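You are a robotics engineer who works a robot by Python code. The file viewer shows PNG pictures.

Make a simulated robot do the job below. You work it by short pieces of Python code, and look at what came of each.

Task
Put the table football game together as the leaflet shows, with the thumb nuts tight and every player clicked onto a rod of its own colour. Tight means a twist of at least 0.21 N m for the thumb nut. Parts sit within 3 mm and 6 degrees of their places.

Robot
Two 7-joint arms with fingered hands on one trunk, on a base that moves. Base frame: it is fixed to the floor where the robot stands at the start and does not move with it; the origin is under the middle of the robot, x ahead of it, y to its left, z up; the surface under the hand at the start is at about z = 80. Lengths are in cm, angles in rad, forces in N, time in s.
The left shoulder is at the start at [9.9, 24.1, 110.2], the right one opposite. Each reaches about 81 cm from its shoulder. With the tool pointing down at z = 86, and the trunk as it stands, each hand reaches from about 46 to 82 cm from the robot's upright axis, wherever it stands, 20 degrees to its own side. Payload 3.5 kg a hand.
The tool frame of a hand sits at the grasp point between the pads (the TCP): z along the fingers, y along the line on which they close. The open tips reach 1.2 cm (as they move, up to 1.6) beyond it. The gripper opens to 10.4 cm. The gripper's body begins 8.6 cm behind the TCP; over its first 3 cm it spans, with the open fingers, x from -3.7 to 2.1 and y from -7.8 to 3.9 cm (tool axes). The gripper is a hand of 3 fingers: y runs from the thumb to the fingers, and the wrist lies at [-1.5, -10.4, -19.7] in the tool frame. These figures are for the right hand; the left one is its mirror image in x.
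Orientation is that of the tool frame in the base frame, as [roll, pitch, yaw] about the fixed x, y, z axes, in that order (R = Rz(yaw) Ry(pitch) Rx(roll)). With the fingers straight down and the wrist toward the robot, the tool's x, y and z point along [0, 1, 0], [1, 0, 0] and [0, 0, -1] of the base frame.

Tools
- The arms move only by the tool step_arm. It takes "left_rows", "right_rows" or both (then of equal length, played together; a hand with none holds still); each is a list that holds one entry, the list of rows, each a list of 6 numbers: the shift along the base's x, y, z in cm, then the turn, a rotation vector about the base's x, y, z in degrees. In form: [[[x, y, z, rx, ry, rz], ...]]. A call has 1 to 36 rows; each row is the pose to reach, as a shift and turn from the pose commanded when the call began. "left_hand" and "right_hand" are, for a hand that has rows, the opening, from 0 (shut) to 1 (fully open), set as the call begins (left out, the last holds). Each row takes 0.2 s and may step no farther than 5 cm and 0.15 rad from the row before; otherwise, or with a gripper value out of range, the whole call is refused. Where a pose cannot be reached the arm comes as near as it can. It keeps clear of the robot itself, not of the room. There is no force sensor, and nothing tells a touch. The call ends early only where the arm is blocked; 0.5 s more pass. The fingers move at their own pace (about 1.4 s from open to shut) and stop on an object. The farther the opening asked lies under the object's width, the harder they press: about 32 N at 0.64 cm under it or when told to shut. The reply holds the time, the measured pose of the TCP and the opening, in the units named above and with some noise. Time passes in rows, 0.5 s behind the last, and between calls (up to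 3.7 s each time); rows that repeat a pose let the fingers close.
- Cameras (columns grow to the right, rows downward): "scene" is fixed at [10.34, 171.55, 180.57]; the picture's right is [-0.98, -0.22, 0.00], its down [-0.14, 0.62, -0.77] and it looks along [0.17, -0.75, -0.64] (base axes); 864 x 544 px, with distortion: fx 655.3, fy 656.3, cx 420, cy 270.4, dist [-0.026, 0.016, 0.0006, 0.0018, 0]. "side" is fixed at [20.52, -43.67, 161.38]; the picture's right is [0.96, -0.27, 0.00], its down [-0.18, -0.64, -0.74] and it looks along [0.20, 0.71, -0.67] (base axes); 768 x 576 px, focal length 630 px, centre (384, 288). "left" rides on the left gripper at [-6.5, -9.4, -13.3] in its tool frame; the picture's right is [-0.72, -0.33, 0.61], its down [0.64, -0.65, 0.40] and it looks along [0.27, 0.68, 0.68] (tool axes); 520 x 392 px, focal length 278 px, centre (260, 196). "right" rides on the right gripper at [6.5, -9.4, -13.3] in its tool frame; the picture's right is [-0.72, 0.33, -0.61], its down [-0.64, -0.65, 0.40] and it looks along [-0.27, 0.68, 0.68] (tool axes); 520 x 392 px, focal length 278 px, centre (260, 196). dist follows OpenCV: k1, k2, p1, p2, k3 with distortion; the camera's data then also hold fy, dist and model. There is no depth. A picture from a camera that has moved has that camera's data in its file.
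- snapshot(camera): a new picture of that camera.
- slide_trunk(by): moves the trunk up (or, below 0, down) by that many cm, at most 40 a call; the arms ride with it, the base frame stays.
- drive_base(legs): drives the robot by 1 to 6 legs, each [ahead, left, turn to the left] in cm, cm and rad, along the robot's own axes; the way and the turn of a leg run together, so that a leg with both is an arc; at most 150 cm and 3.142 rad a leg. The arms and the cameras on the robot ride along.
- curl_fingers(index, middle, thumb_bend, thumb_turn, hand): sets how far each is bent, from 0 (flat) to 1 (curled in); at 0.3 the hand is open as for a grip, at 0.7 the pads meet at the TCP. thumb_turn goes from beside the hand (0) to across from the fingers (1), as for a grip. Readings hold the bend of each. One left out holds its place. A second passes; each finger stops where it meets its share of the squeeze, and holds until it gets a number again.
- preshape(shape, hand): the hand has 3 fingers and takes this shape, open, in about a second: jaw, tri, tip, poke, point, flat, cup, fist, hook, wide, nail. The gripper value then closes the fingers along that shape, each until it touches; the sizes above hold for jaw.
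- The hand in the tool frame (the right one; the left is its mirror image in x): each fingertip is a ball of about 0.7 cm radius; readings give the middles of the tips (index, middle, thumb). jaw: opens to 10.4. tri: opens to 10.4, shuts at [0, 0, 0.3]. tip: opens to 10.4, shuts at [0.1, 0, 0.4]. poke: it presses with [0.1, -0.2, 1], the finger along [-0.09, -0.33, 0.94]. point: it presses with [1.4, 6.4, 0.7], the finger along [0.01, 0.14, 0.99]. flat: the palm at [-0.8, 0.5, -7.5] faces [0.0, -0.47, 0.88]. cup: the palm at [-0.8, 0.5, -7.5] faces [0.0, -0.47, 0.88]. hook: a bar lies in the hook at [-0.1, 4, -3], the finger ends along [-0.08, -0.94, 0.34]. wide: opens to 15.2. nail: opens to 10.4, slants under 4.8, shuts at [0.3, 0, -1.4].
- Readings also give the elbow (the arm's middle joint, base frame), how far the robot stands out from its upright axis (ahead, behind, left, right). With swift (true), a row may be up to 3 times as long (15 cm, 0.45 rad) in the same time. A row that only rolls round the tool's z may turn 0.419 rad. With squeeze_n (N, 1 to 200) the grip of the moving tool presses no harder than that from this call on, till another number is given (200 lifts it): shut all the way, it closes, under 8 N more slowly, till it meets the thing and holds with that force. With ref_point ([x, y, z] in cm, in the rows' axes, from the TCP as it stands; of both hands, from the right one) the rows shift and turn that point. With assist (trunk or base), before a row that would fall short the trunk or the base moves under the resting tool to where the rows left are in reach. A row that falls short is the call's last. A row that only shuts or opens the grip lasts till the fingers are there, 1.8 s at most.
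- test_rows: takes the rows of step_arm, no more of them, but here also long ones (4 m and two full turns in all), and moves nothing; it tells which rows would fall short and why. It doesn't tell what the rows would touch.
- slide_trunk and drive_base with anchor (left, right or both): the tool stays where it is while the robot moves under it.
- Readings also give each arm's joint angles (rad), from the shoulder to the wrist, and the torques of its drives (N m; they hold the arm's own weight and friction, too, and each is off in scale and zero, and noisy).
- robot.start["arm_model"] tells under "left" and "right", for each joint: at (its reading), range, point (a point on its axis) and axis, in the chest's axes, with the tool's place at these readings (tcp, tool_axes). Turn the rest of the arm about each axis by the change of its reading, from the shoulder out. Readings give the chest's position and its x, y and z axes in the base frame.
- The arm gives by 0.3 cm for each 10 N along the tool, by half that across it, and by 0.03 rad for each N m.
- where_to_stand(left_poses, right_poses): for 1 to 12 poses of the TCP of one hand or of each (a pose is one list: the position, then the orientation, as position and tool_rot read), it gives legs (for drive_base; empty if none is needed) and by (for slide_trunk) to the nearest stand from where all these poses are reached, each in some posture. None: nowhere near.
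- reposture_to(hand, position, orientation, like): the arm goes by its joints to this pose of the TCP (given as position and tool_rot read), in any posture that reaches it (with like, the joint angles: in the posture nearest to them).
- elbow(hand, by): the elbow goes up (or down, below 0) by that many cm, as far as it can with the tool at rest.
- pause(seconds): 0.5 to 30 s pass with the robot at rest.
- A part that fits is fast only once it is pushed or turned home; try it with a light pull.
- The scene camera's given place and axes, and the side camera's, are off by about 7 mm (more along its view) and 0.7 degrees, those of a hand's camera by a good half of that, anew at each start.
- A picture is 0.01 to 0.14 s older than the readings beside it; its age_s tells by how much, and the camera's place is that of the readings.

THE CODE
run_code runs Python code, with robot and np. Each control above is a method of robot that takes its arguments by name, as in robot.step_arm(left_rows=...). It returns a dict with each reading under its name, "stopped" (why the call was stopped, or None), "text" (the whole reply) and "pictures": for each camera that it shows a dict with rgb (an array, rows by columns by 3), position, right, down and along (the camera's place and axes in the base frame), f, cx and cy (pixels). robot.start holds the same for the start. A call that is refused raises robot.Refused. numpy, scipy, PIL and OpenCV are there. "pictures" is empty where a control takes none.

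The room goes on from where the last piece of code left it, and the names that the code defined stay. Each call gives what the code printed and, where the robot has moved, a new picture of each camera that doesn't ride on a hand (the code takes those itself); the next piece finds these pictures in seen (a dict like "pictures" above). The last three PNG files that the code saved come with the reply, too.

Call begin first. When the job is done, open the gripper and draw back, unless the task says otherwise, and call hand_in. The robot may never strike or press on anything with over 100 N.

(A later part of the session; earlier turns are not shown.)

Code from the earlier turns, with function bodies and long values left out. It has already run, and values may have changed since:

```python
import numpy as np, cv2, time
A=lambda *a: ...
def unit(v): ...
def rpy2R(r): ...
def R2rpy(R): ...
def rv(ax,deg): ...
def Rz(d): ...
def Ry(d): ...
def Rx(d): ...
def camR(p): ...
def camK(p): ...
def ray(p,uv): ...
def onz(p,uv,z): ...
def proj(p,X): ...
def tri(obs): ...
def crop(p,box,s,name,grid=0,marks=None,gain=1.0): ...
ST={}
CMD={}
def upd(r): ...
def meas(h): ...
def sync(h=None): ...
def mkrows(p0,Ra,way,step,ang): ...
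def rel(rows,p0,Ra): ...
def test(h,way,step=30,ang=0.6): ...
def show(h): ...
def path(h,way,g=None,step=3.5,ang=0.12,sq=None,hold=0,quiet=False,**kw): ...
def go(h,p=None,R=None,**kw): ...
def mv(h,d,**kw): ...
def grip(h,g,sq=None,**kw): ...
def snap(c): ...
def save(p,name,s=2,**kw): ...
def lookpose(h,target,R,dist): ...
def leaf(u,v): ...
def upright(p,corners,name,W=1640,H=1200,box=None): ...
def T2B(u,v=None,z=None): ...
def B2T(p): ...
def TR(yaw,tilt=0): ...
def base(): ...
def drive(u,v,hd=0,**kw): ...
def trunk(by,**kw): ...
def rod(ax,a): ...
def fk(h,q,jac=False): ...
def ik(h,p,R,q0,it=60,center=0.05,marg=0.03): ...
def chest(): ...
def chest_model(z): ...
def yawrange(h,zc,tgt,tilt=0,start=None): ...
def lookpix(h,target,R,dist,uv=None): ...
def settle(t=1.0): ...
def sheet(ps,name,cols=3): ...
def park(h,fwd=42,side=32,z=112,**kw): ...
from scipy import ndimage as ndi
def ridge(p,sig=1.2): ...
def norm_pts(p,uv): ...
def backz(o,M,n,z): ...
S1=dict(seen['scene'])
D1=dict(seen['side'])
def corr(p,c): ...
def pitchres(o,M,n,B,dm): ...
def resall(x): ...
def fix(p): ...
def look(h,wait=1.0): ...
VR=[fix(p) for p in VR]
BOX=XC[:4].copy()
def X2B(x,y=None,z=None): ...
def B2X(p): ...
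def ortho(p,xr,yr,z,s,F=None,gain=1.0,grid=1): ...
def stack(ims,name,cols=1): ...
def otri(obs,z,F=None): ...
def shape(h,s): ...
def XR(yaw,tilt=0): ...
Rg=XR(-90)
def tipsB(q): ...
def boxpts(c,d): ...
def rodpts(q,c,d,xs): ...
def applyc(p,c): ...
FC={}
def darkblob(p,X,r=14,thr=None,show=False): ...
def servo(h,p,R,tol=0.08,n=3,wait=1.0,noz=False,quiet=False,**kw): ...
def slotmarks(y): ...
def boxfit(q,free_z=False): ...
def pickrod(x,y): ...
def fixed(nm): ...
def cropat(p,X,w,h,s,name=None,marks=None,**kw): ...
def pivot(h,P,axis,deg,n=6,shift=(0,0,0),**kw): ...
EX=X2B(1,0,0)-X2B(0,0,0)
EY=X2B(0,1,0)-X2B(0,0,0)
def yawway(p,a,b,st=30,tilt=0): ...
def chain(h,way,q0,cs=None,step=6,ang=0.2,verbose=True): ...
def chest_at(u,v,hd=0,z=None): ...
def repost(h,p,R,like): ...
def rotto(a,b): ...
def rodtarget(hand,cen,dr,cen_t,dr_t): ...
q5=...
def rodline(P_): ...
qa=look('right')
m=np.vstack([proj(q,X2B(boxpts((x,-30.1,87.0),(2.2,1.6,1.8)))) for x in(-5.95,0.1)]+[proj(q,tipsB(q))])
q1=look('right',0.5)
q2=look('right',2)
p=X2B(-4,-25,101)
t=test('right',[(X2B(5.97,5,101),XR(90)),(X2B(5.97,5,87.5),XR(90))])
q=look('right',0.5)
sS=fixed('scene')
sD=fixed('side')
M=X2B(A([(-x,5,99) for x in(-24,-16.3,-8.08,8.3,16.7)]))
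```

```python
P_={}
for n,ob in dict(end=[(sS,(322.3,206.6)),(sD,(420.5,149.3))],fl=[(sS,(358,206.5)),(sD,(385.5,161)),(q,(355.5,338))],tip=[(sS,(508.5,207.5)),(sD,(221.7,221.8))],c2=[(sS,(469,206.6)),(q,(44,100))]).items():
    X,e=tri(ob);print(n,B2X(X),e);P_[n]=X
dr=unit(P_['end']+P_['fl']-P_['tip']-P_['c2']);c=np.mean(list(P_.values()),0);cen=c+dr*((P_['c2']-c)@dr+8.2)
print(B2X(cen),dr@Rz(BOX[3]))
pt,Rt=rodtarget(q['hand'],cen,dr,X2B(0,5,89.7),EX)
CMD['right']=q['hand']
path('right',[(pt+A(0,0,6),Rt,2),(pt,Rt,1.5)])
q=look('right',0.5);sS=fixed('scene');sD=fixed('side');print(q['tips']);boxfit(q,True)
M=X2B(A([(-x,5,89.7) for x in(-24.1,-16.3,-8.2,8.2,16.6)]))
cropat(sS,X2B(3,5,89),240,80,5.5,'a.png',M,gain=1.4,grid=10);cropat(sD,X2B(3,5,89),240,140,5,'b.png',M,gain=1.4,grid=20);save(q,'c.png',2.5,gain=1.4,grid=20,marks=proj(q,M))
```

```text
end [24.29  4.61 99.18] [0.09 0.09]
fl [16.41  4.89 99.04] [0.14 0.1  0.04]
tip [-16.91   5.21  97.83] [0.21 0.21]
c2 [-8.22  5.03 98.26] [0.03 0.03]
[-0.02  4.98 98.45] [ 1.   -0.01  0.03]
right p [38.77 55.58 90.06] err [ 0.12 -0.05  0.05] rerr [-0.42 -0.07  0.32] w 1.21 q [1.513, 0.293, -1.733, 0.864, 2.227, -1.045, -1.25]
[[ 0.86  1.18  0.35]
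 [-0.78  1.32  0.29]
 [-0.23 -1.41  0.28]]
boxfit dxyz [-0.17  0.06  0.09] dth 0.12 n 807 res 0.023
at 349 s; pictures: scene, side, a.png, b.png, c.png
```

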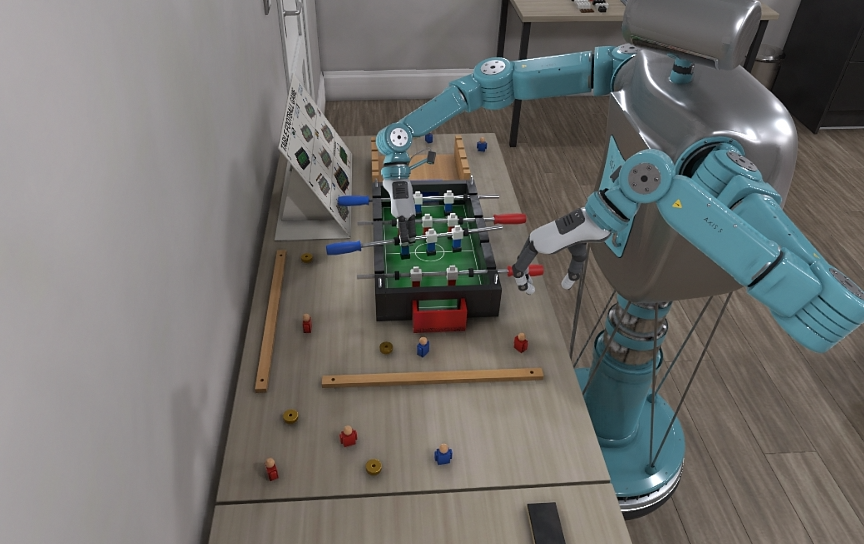

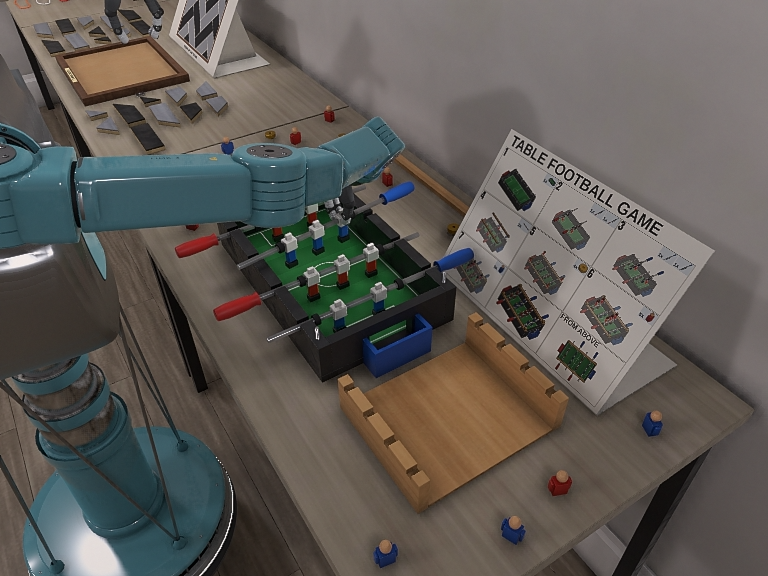

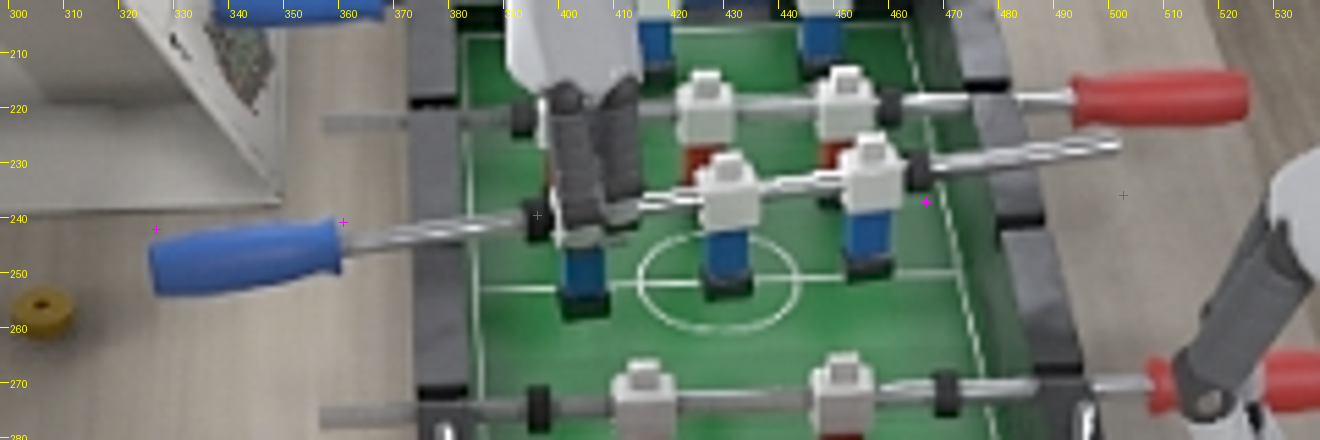

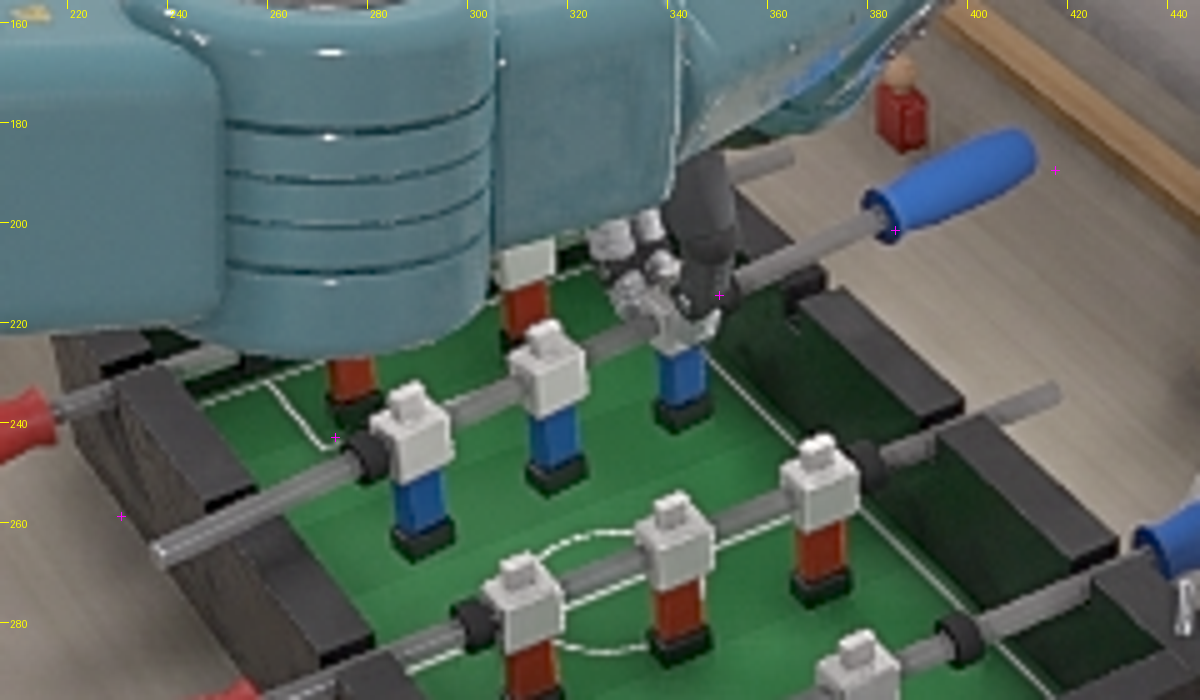

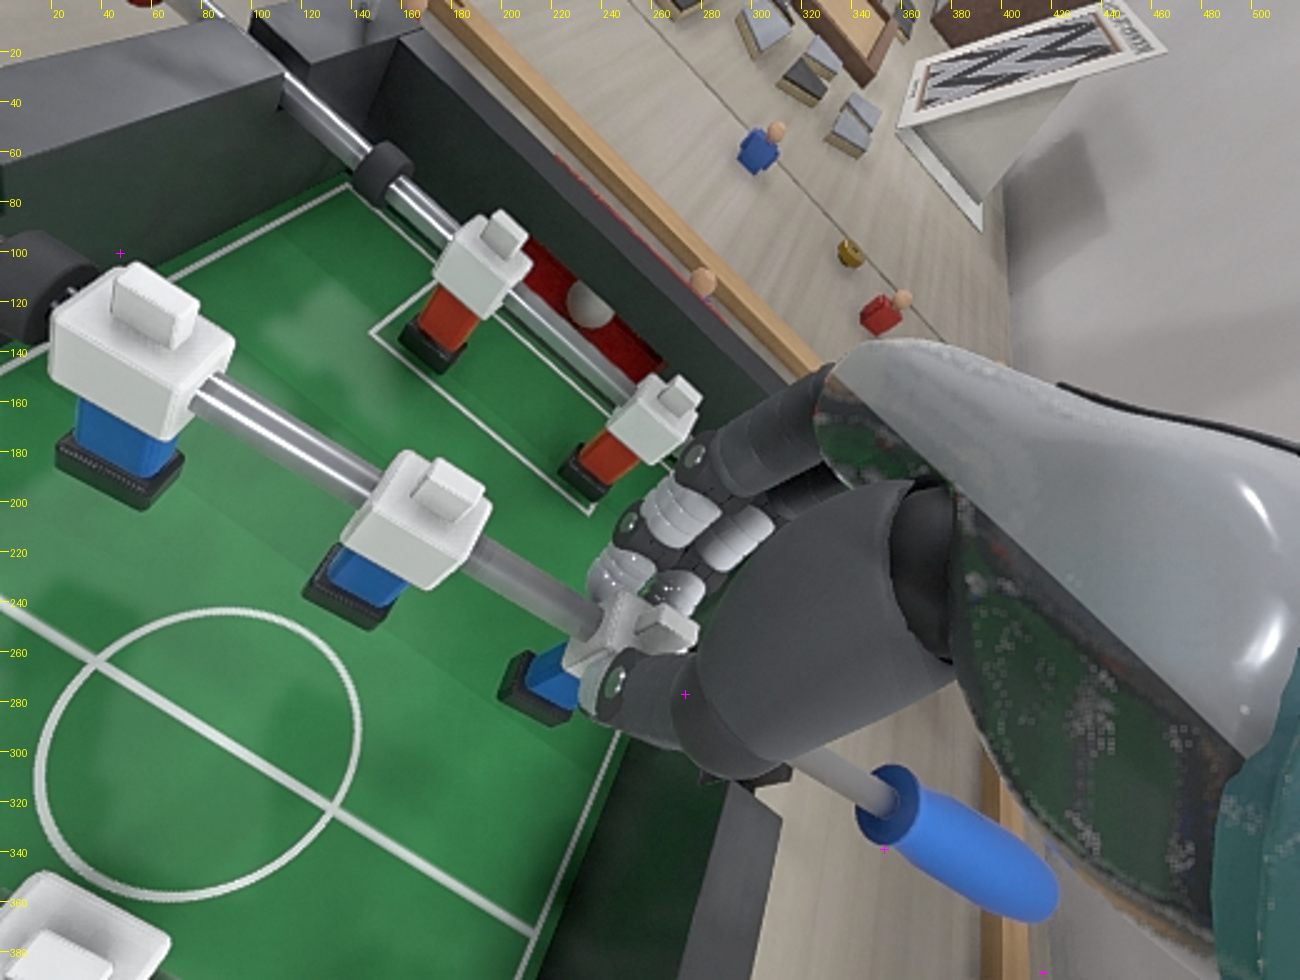

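```python
tp=B2X(tri([(sS,(502.3,226.5)),(sD,(238.5,266.3))])[0]);print(tp,B2X(tri([(sS,(360.3,245.3)),(sD,(382.5,198.5)),(q,(355,321))])[0]))
shape('left','tip');grip('left',0.75,quiet=True)
pl=X2B(-15.4,3.8,89.9)
way=[(pl+A(0,0,16)+10*EY,XR(-45)),(pl+A(0,0,4.5),XR(-90))]
t=test('left',way+[(pl-A(0,0,2),None)]);print(t)
if 'every' in t:
    path('left',way)
    ql=look('left');q=look('right',0);sS=fixed('scene');sD=fixed('side')
    cropat(sS,X2B(3,5,89),240,80,5.5,'a.png',M,gain=1.4,grid=10);cropat(sD,X2B(3,5,89),240,140,5,'b.png',M,gain=1.4,grid=20);save(ql,'c.png',2,gain=1.4,grid=20,marks=proj(ql,M))
```

```text
[-16.7    1.8   90.18] [16.46  6.47 89.57]
left hand would fall short: row 1, 2 (row 1: joint 4 at its end (1 is at the shoulder); short by 2.5 cm and 0.052 rad; another posture of the arm reaches the last pose; with assist the robot looks for a place from which the rows are in reach)
left fingertips at the last pose, as now bent (base frame): [[20.0, 43.8, 87.6], [19.4, 48.9, 92.7], [17.3, 52.7, 87.7]]
at 354 s; pictures: scene, side
```

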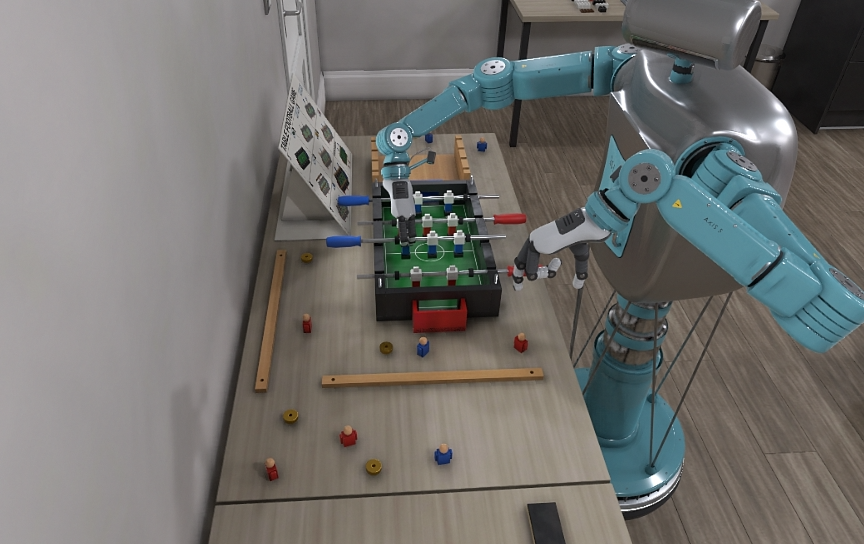

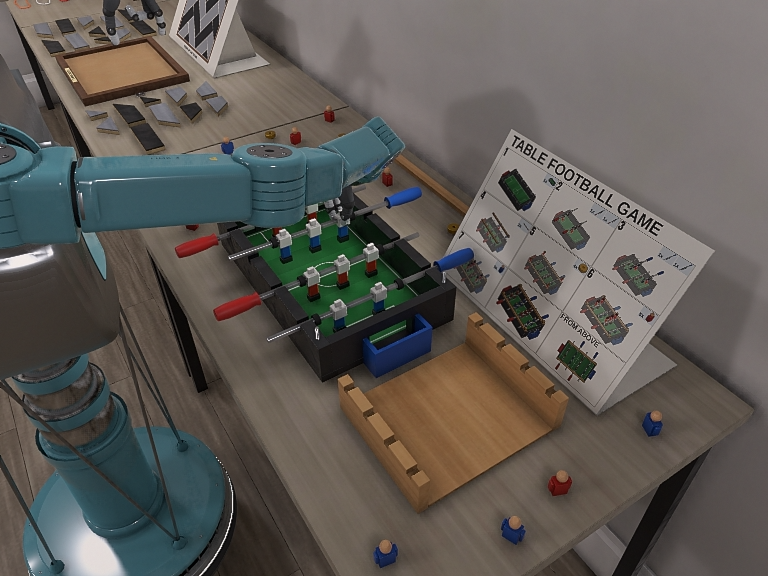

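```python
ims=[]
for i in range(5):
    q=look('right',0.5);sS=fixed('scene');ims.append(cropat(sS,X2B(3,5,89),220,30,5.5,None,M,gain=1.4));print(ST['time'],q['tips'].ravel())
stack(ims,'a.png');sD=fixed('side');cropat(sD,X2B(3,5,89),240,140,5,'b.png',M,gain=1.4,grid=20)
```

```text
354.1 [ 0.86  1.18  0.35 -0.83  1.21  0.37  0.1  -1.45  0.34]
354.6 [ 0.86  1.18  0.35 -0.83  1.21  0.37  0.1  -1.45  0.34]
355.1 [ 0.86  1.18  0.35 -0.83  1.21  0.37  0.1  -1.45  0.34]
355.6 [ 0.86  1.18  0.35 -0.83  1.21  0.37  0.1  -1.45  0.34]
356.1 [ 0.86  1.18  0.35 -0.77  1.31  0.23  0.   -1.47  0.39]
at 356 s; pictures: scene, side, a.png, b.png
```

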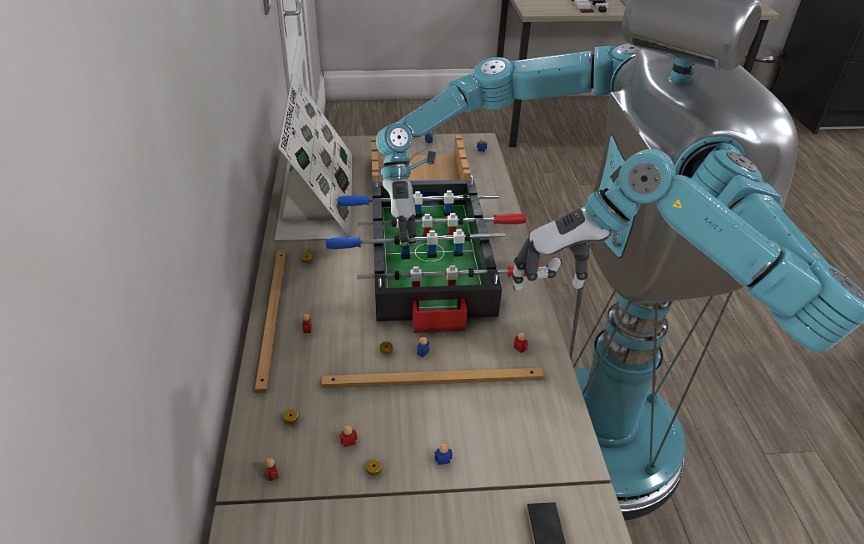

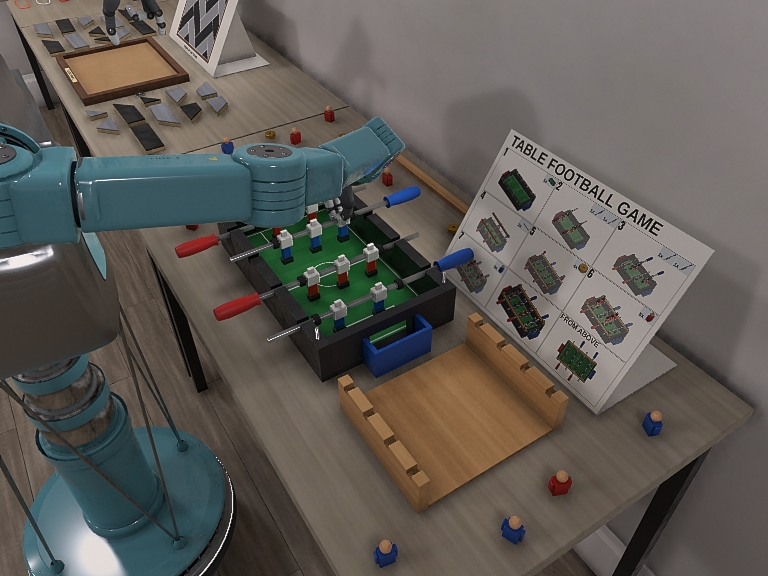

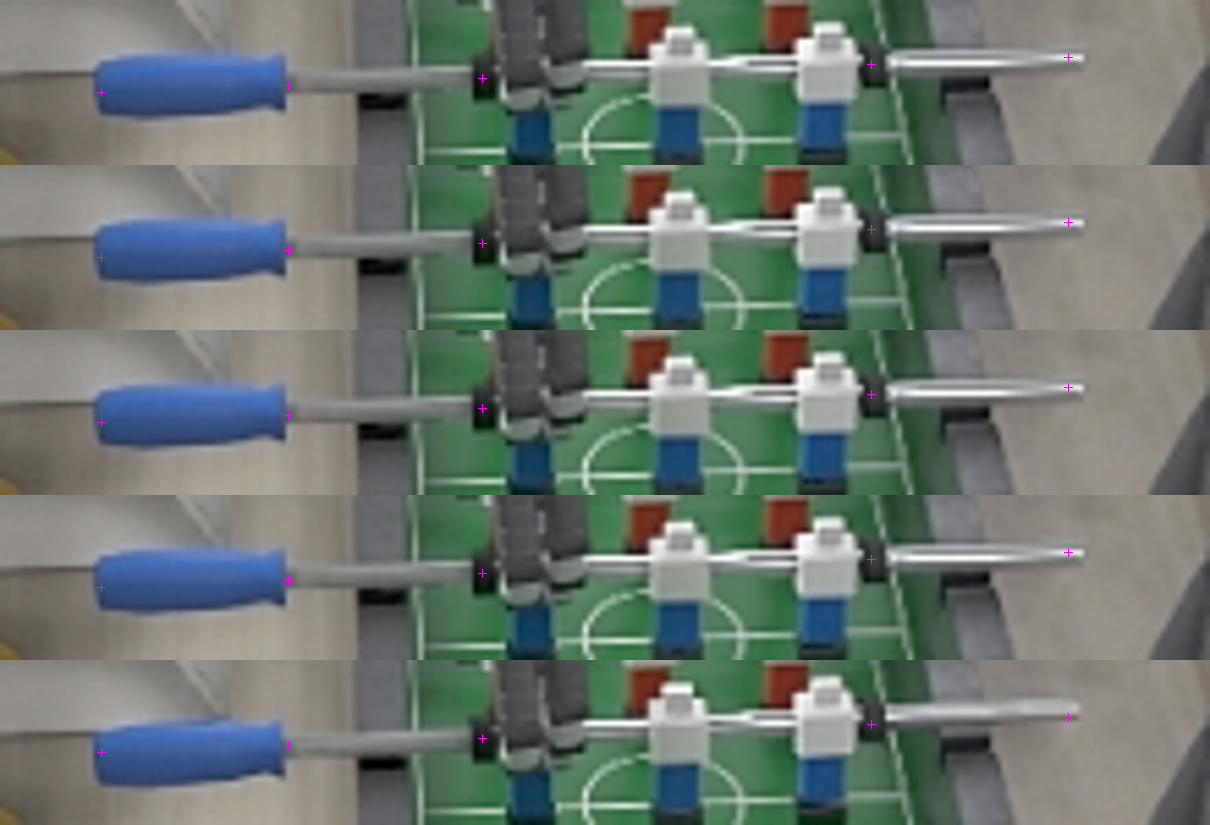

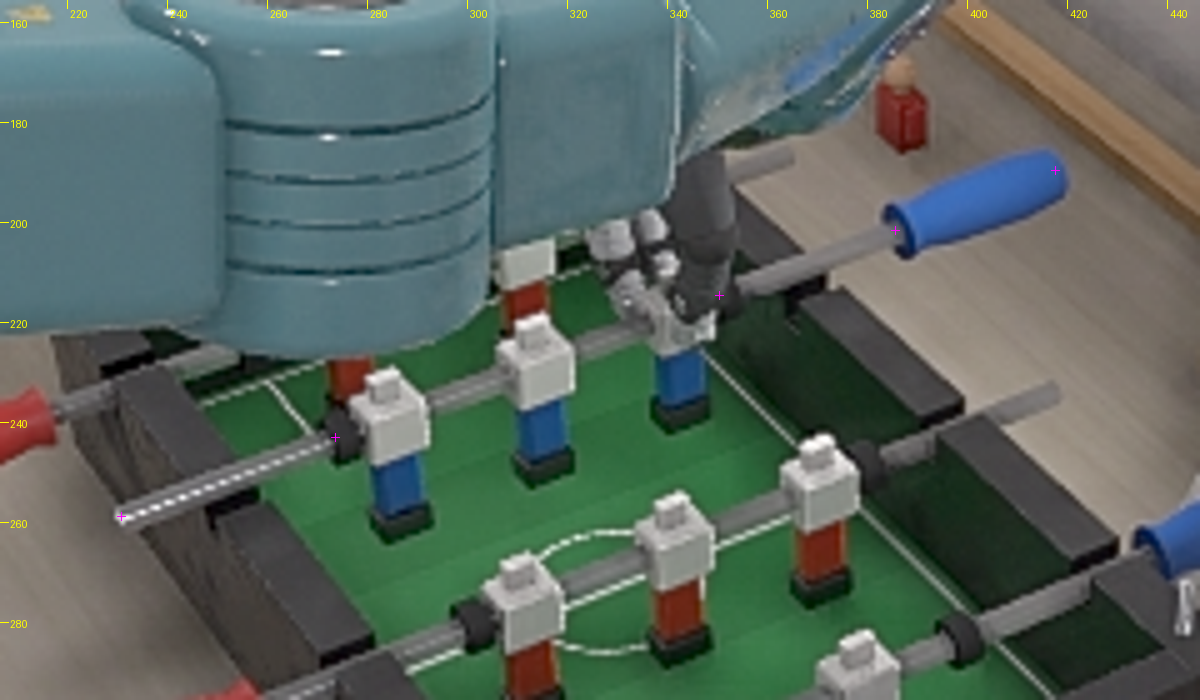

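```python
mv('right',A(0,0,-1.25)+0.05*EY,step=0.45)
q=look('right',0.5);sS=fixed('scene');sD=fixed('side');print(q['tips'],B2X(q['hand'][0]))
M=X2B(A([(-x,5,87.9) for x in(-24.1,-16.3,-8.2,8.2,16.6)]))
cropat(sS,X2B(3,5,89),240,80,5.5,'a.png',M,gain=1.4,grid=10);cropat(sD,X2B(3,5,89),240,140,5,'b.png',M,gain=1.4,grid=20)
```

```text
right p [38.85 55.71 88.73] err [ 0.22  0.03 -0.03] rerr [-0.4  -0.12  0.32] w 1.12 q [1.485, 0.276, -1.724, 0.826, 2.222, -1.042, -1.274]
[[ 0.86  1.18  0.35]
 [-0.77  1.31  0.23]
 [ 0.   -1.47  0.39]] [ 5.96  5.16 88.81]
at 358 s; pictures: scene, side, a.png, b.png
```

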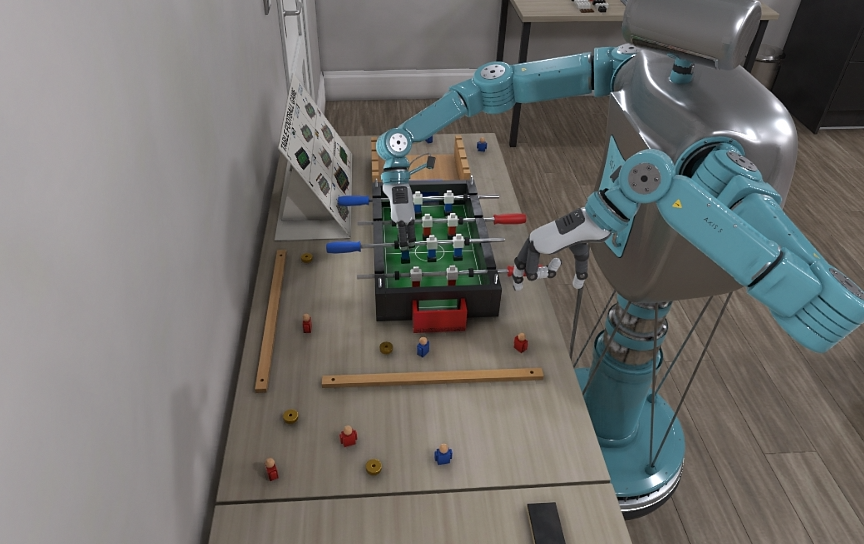

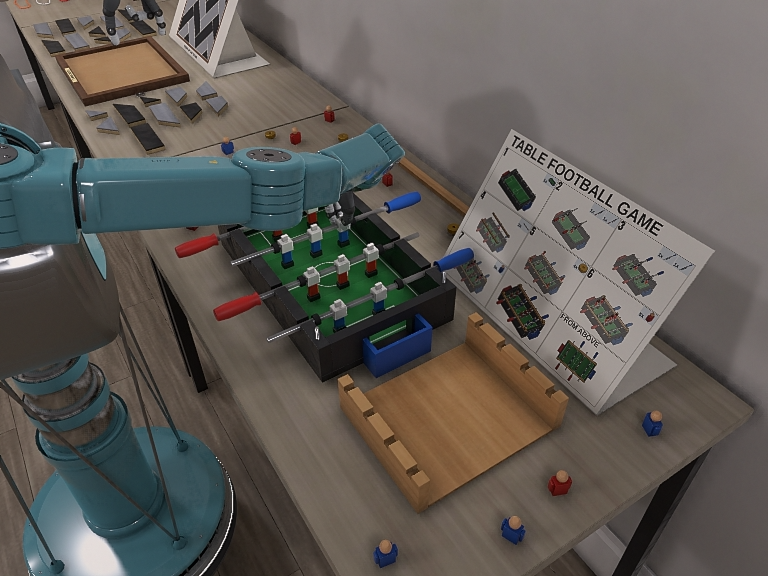

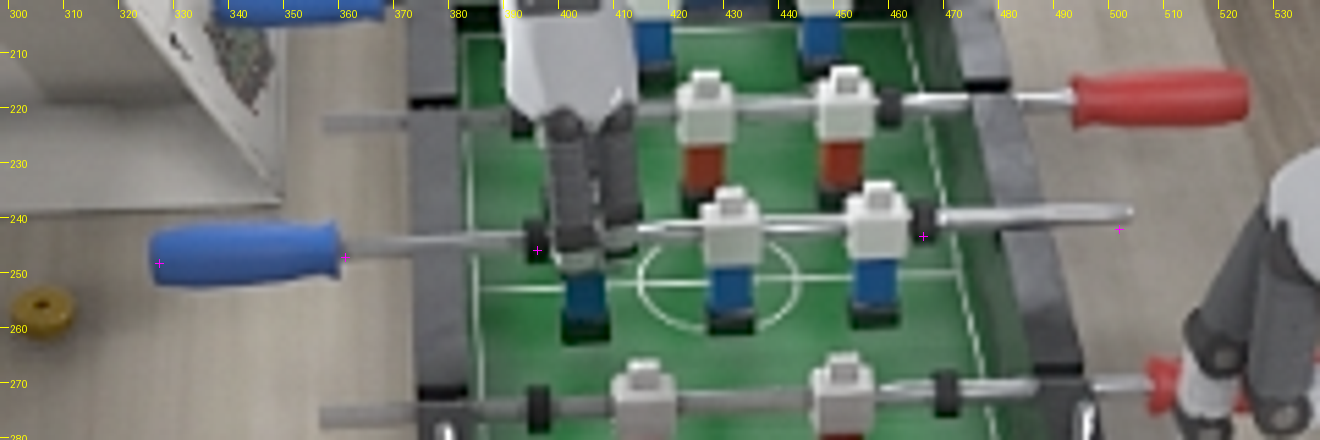

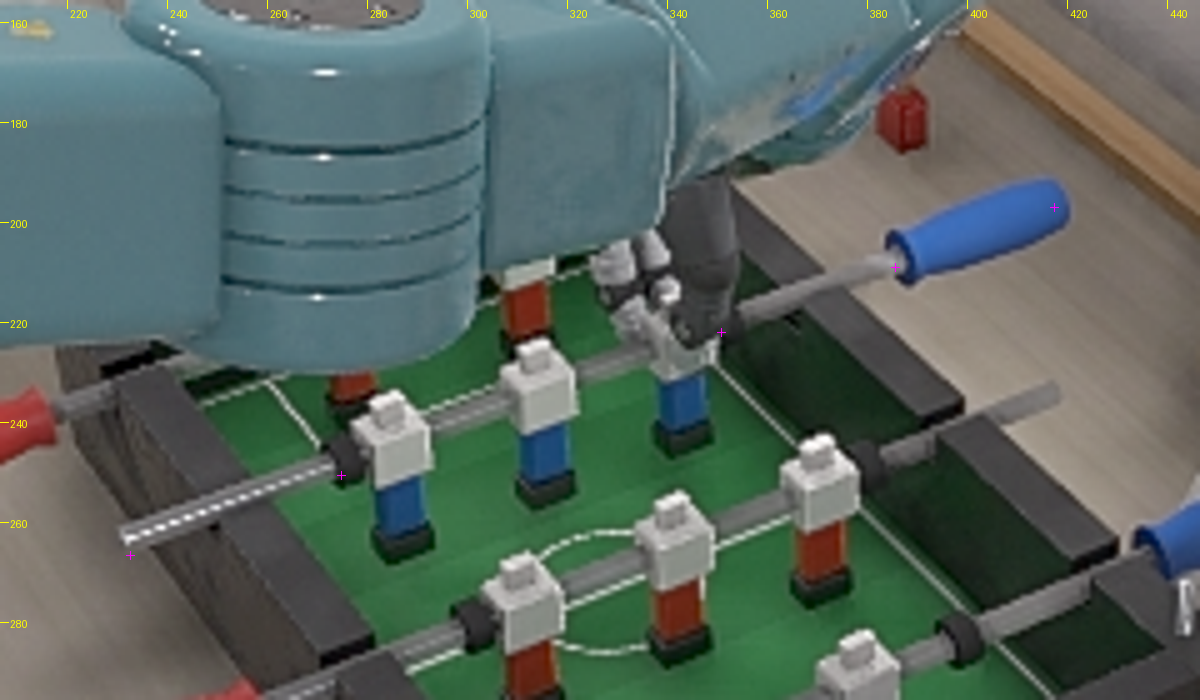

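```python
mv('right',A(0,0,-0.55),step=0.3)
grip('right',0.31,hold=2,quiet=True)
mv('right',(0,0,13),step=2,quiet=True)
go('right',X2B(-4,-2,104),XR(0),quiet=True)
qa=look('right');boxfit(qa,True);sS=fixed('scene');sD=fixed('side')
M=X2B(A([(s*x+o,y,87.9) for y,s,o in((15,1,0.3),(5,-1,0),(-5,1,0),(-15,-1,-2.1)) for x in(-24.1,-16.3,-8.2,8.2,16.6)]))
cropat(sS,X2B(0,0,88),240,140,5.5,'a.png',M,gain=1.4,grid=10);save(qa,'b.png',gain=1.3)
```

```text
right p [38.73 55.7  88.23] err [0.1  0.02 0.02] rerr [-0.35 -0.1   0.15] w 1.12 q [1.475, 0.272, -1.723, 0.817, 2.22, -1.038, -1.283]
boxfit dxyz [-0.07  0.    0.  ] dth -0.05 n 506 res 0.017
at 366 s; pictures: scene, side, a.png, b.png
```

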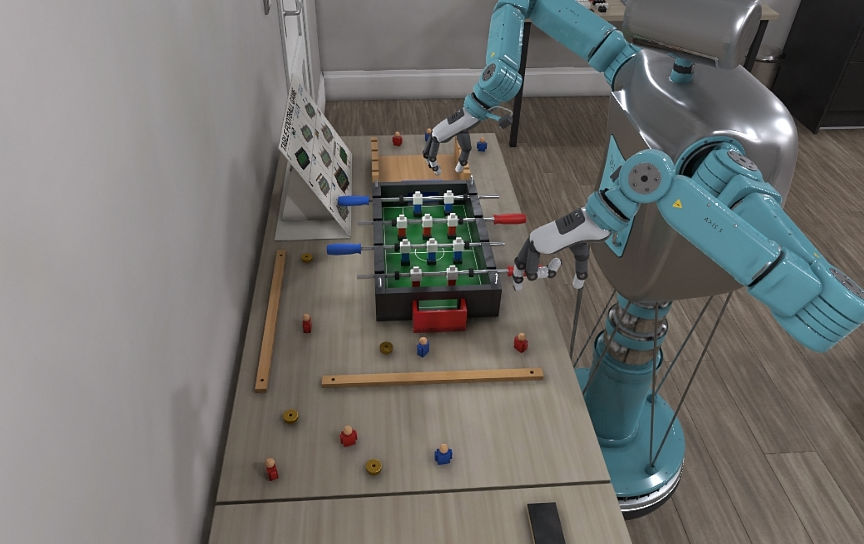

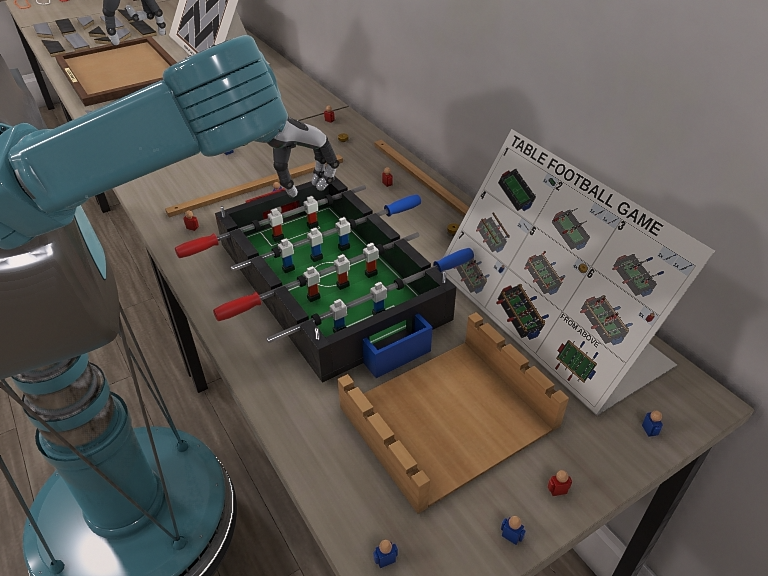

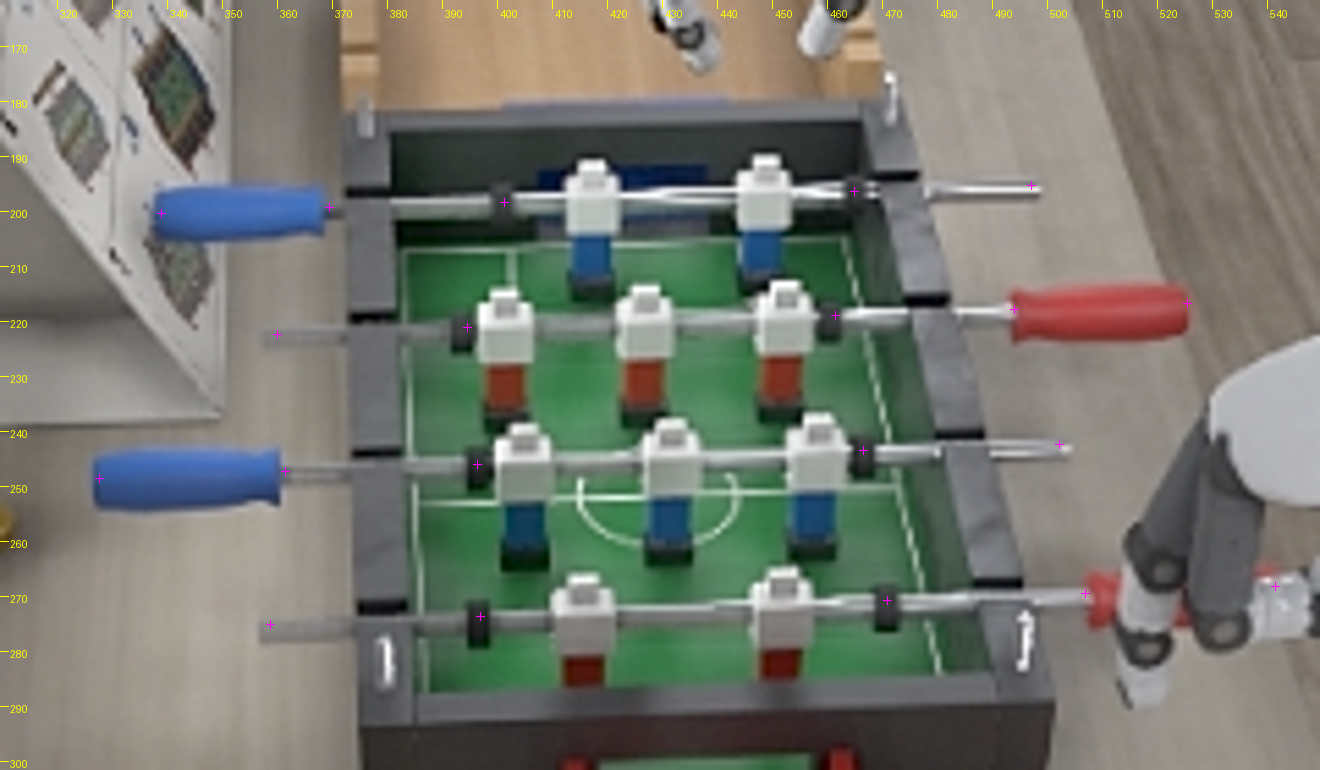

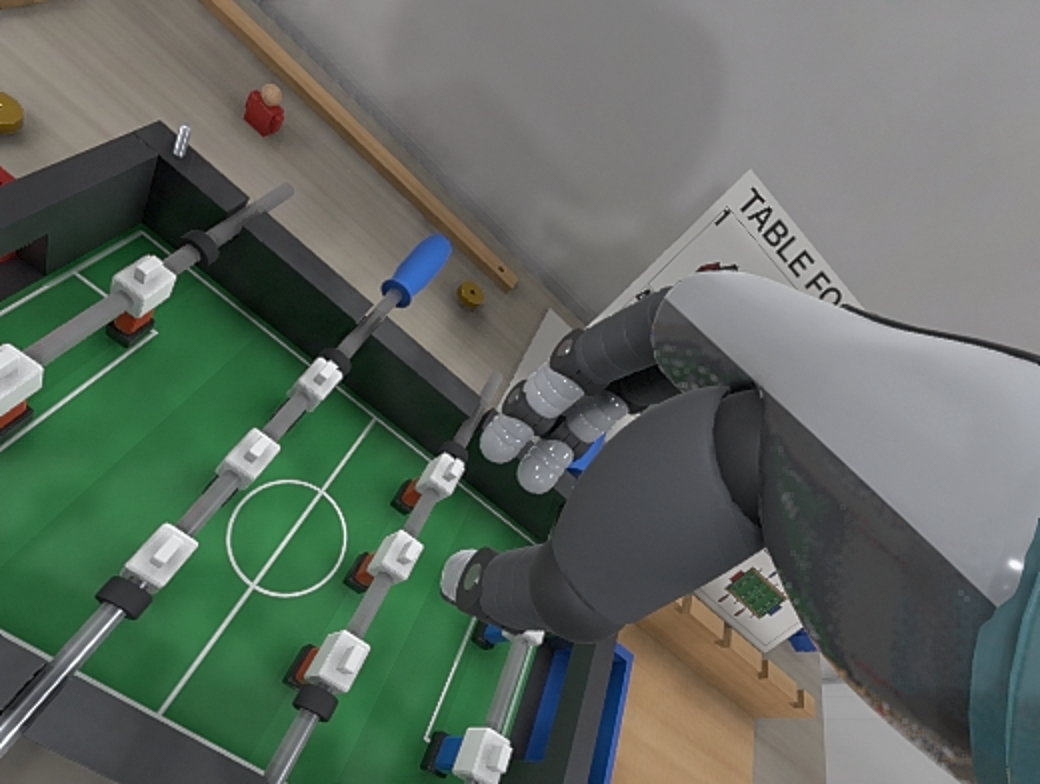

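```python
go('right',X2B(-4,-2,108),XR(0),quiet=True)
drive(-6,92)
vs=[(X2B(8,14,104),XR(0,-10)),(X2B(16,28,104),XR(-30,-15)),(X2B(-8,44,104),XR(0,-20)),(X2B(6,52,104),XR(30,-20)),(X2B(-10,40,104),XR(80,-15))]
t=test('right',vs);print(t)
```

```text
base (array([-6.16, 91.55]), np.float64(-0.06963238217996448)) None
right hand would fall short: row 3 (row 3: the arm is stretched; short by 0.4 cm and 0.017 rad; another posture of the arm reaches the last pose; with assist the robot looks for a place from which the rows are in reach)
right fingertips at the last pose, as now bent (base frame): [[12.4, 86.6, 103.0], [14.2, 86.8, 103.0], [13.8, 82.1, 104.3]]
at 370 s; pictures: scene, side
```

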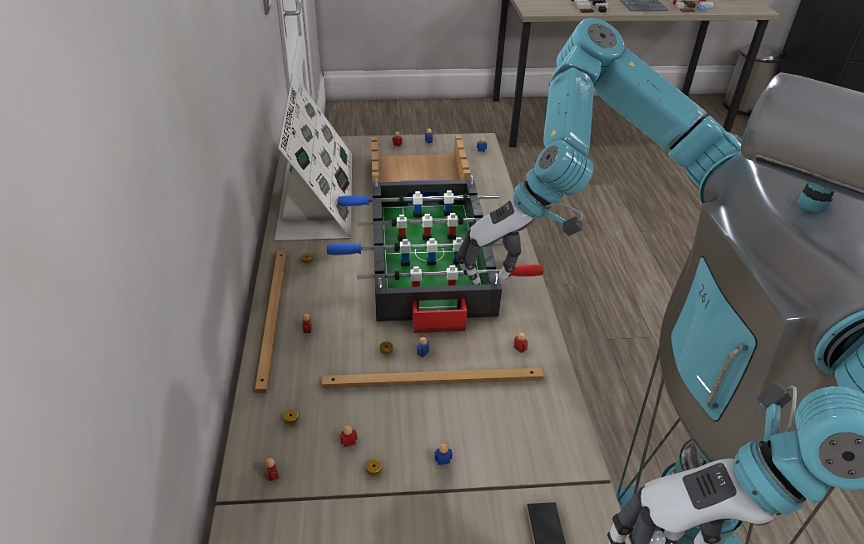

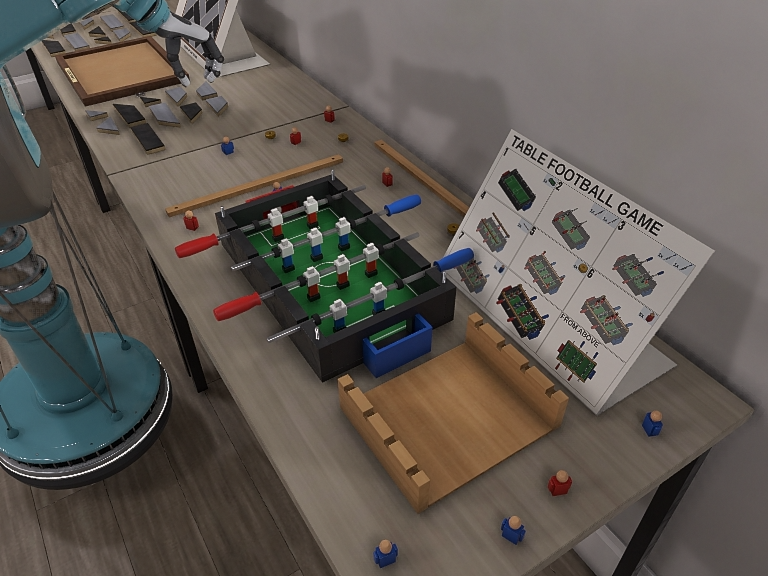

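```python
vs[1]=(X2B(13,26,103),XR(-30,-12))
t=test('right',vs);print(t)
LV=[]
if 'every' in t:
    for p,R in vs:
        go('right',p,R,quiet=True);LV.append(look('right',1.5))
    sheet(LV,'a.png',3)
```

```text
every row is in reach
right fingertips at the last pose, as now bent (base frame): [[12.4, 86.6, 103.0], [14.2, 86.8, 103.0], [13.8, 82.1, 104.3]]
at 387 s; pictures: scene, side, a.png
```

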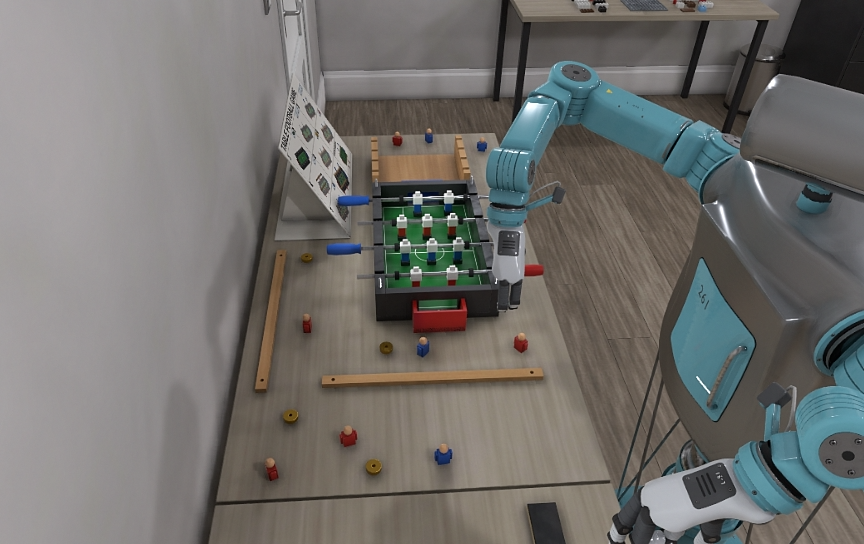

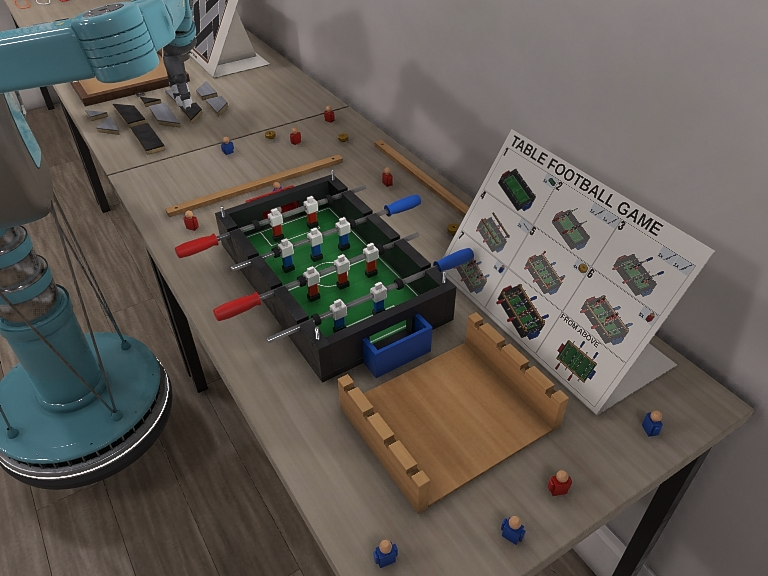

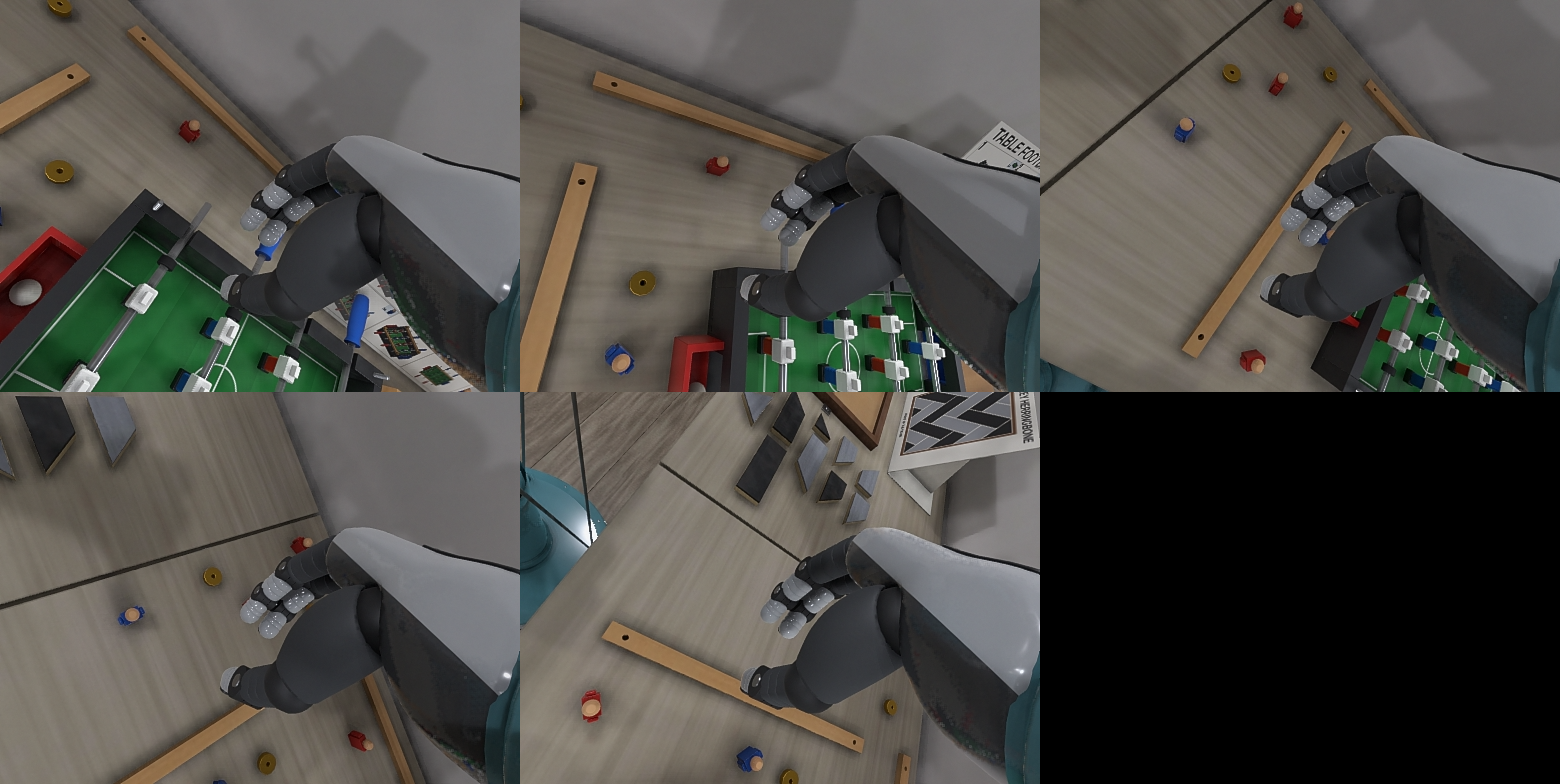

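```python
def darkcen(p,uv,r=5):
    g=p['rgb'].astype(float).sum(2);x0,y0=int(round(uv[0]))-r,int(round(uv[1]))-r
    w=g[y0:y0+2*r+1,x0:x0+2*r+1];t=(np.percentile(w,75)+w.min())/2;k=np.clip((t-w)/(t-w.min())*2,0,1)
    cy,cx=ndi.center_of_mass(k);return A(x0+cx,y0+cy)
cS=applyc(S1,FC['scene']);cD=applyc(D1,FC['side'])
OBS=dict(Bfar=[(LV[0],(70,76)),(LV[1],(61,181)),(LV[2],(303,131)),(LV[4],(334,350))],Bnear=[(LV[2],(160,337)),(LV[4],(105,245))],
 Aleft=[(LV[0],(143,39)),(LV[1],(94,84)),(LV[2],(335,89))],Aright=[(qa,(250,134.5)),(q5 if False else VR[1],(337,105))],
 n2=[(LV[0],(59,170)),(LV[1],(122,283)),(LV[3],(267,371))],n3=[(LV[2],(291,73)),(LV[4],(371,315))],n4=[(LV[2],(192,72)),(LV[3],(212,184))],n1=[(qa,(235.5,146)),(VR[2],(290,63))])
POS={}
for n,ob in OBS.items():
    X,e=tri([(p,darkcen(p,uv,4)) for p,uv in ob]);POS[n]=B2X(X);print(n,POS[n],e)
stack([ortho(LV[1],(17,25),(37,45),POS['Bfar'][2],70,gain=1.3),ortho(LV[1],(7,15),(29,37),POS['n2'][2],70,gain=1.3),ortho(LV[4],(-24,-16),(37,45),POS['Bnear'][2],70,gain=1.3)],'a.png',3)
ortho(LV[1],(20,50),(10,50),80.6,25,gain=1.3,grid=2).save('b.png')
```

```text
Bfar [22.23 38.73 81.22] [0.08 0.09 0.07 0.1 ]
Bnear [-17.46  39.13  81.04] [0.01 0.01]
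Aleft [36.32 38.17 81.07] [0.1  0.11 0.19]
Aright [26.21 -0.54 89.1 ] [0.88 0.88]
n2 [11.48 30.66 81.37] [0.05 0.   0.05]
n3 [30.76 47.1  80.47] [0.08 0.08]
n4 [14.54 59.   81.45] [0.08 0.08]
n1 [32.1  -0.6  79.19] [0.19 0.19]
at 387 s; pictures: a.png, b.png
```

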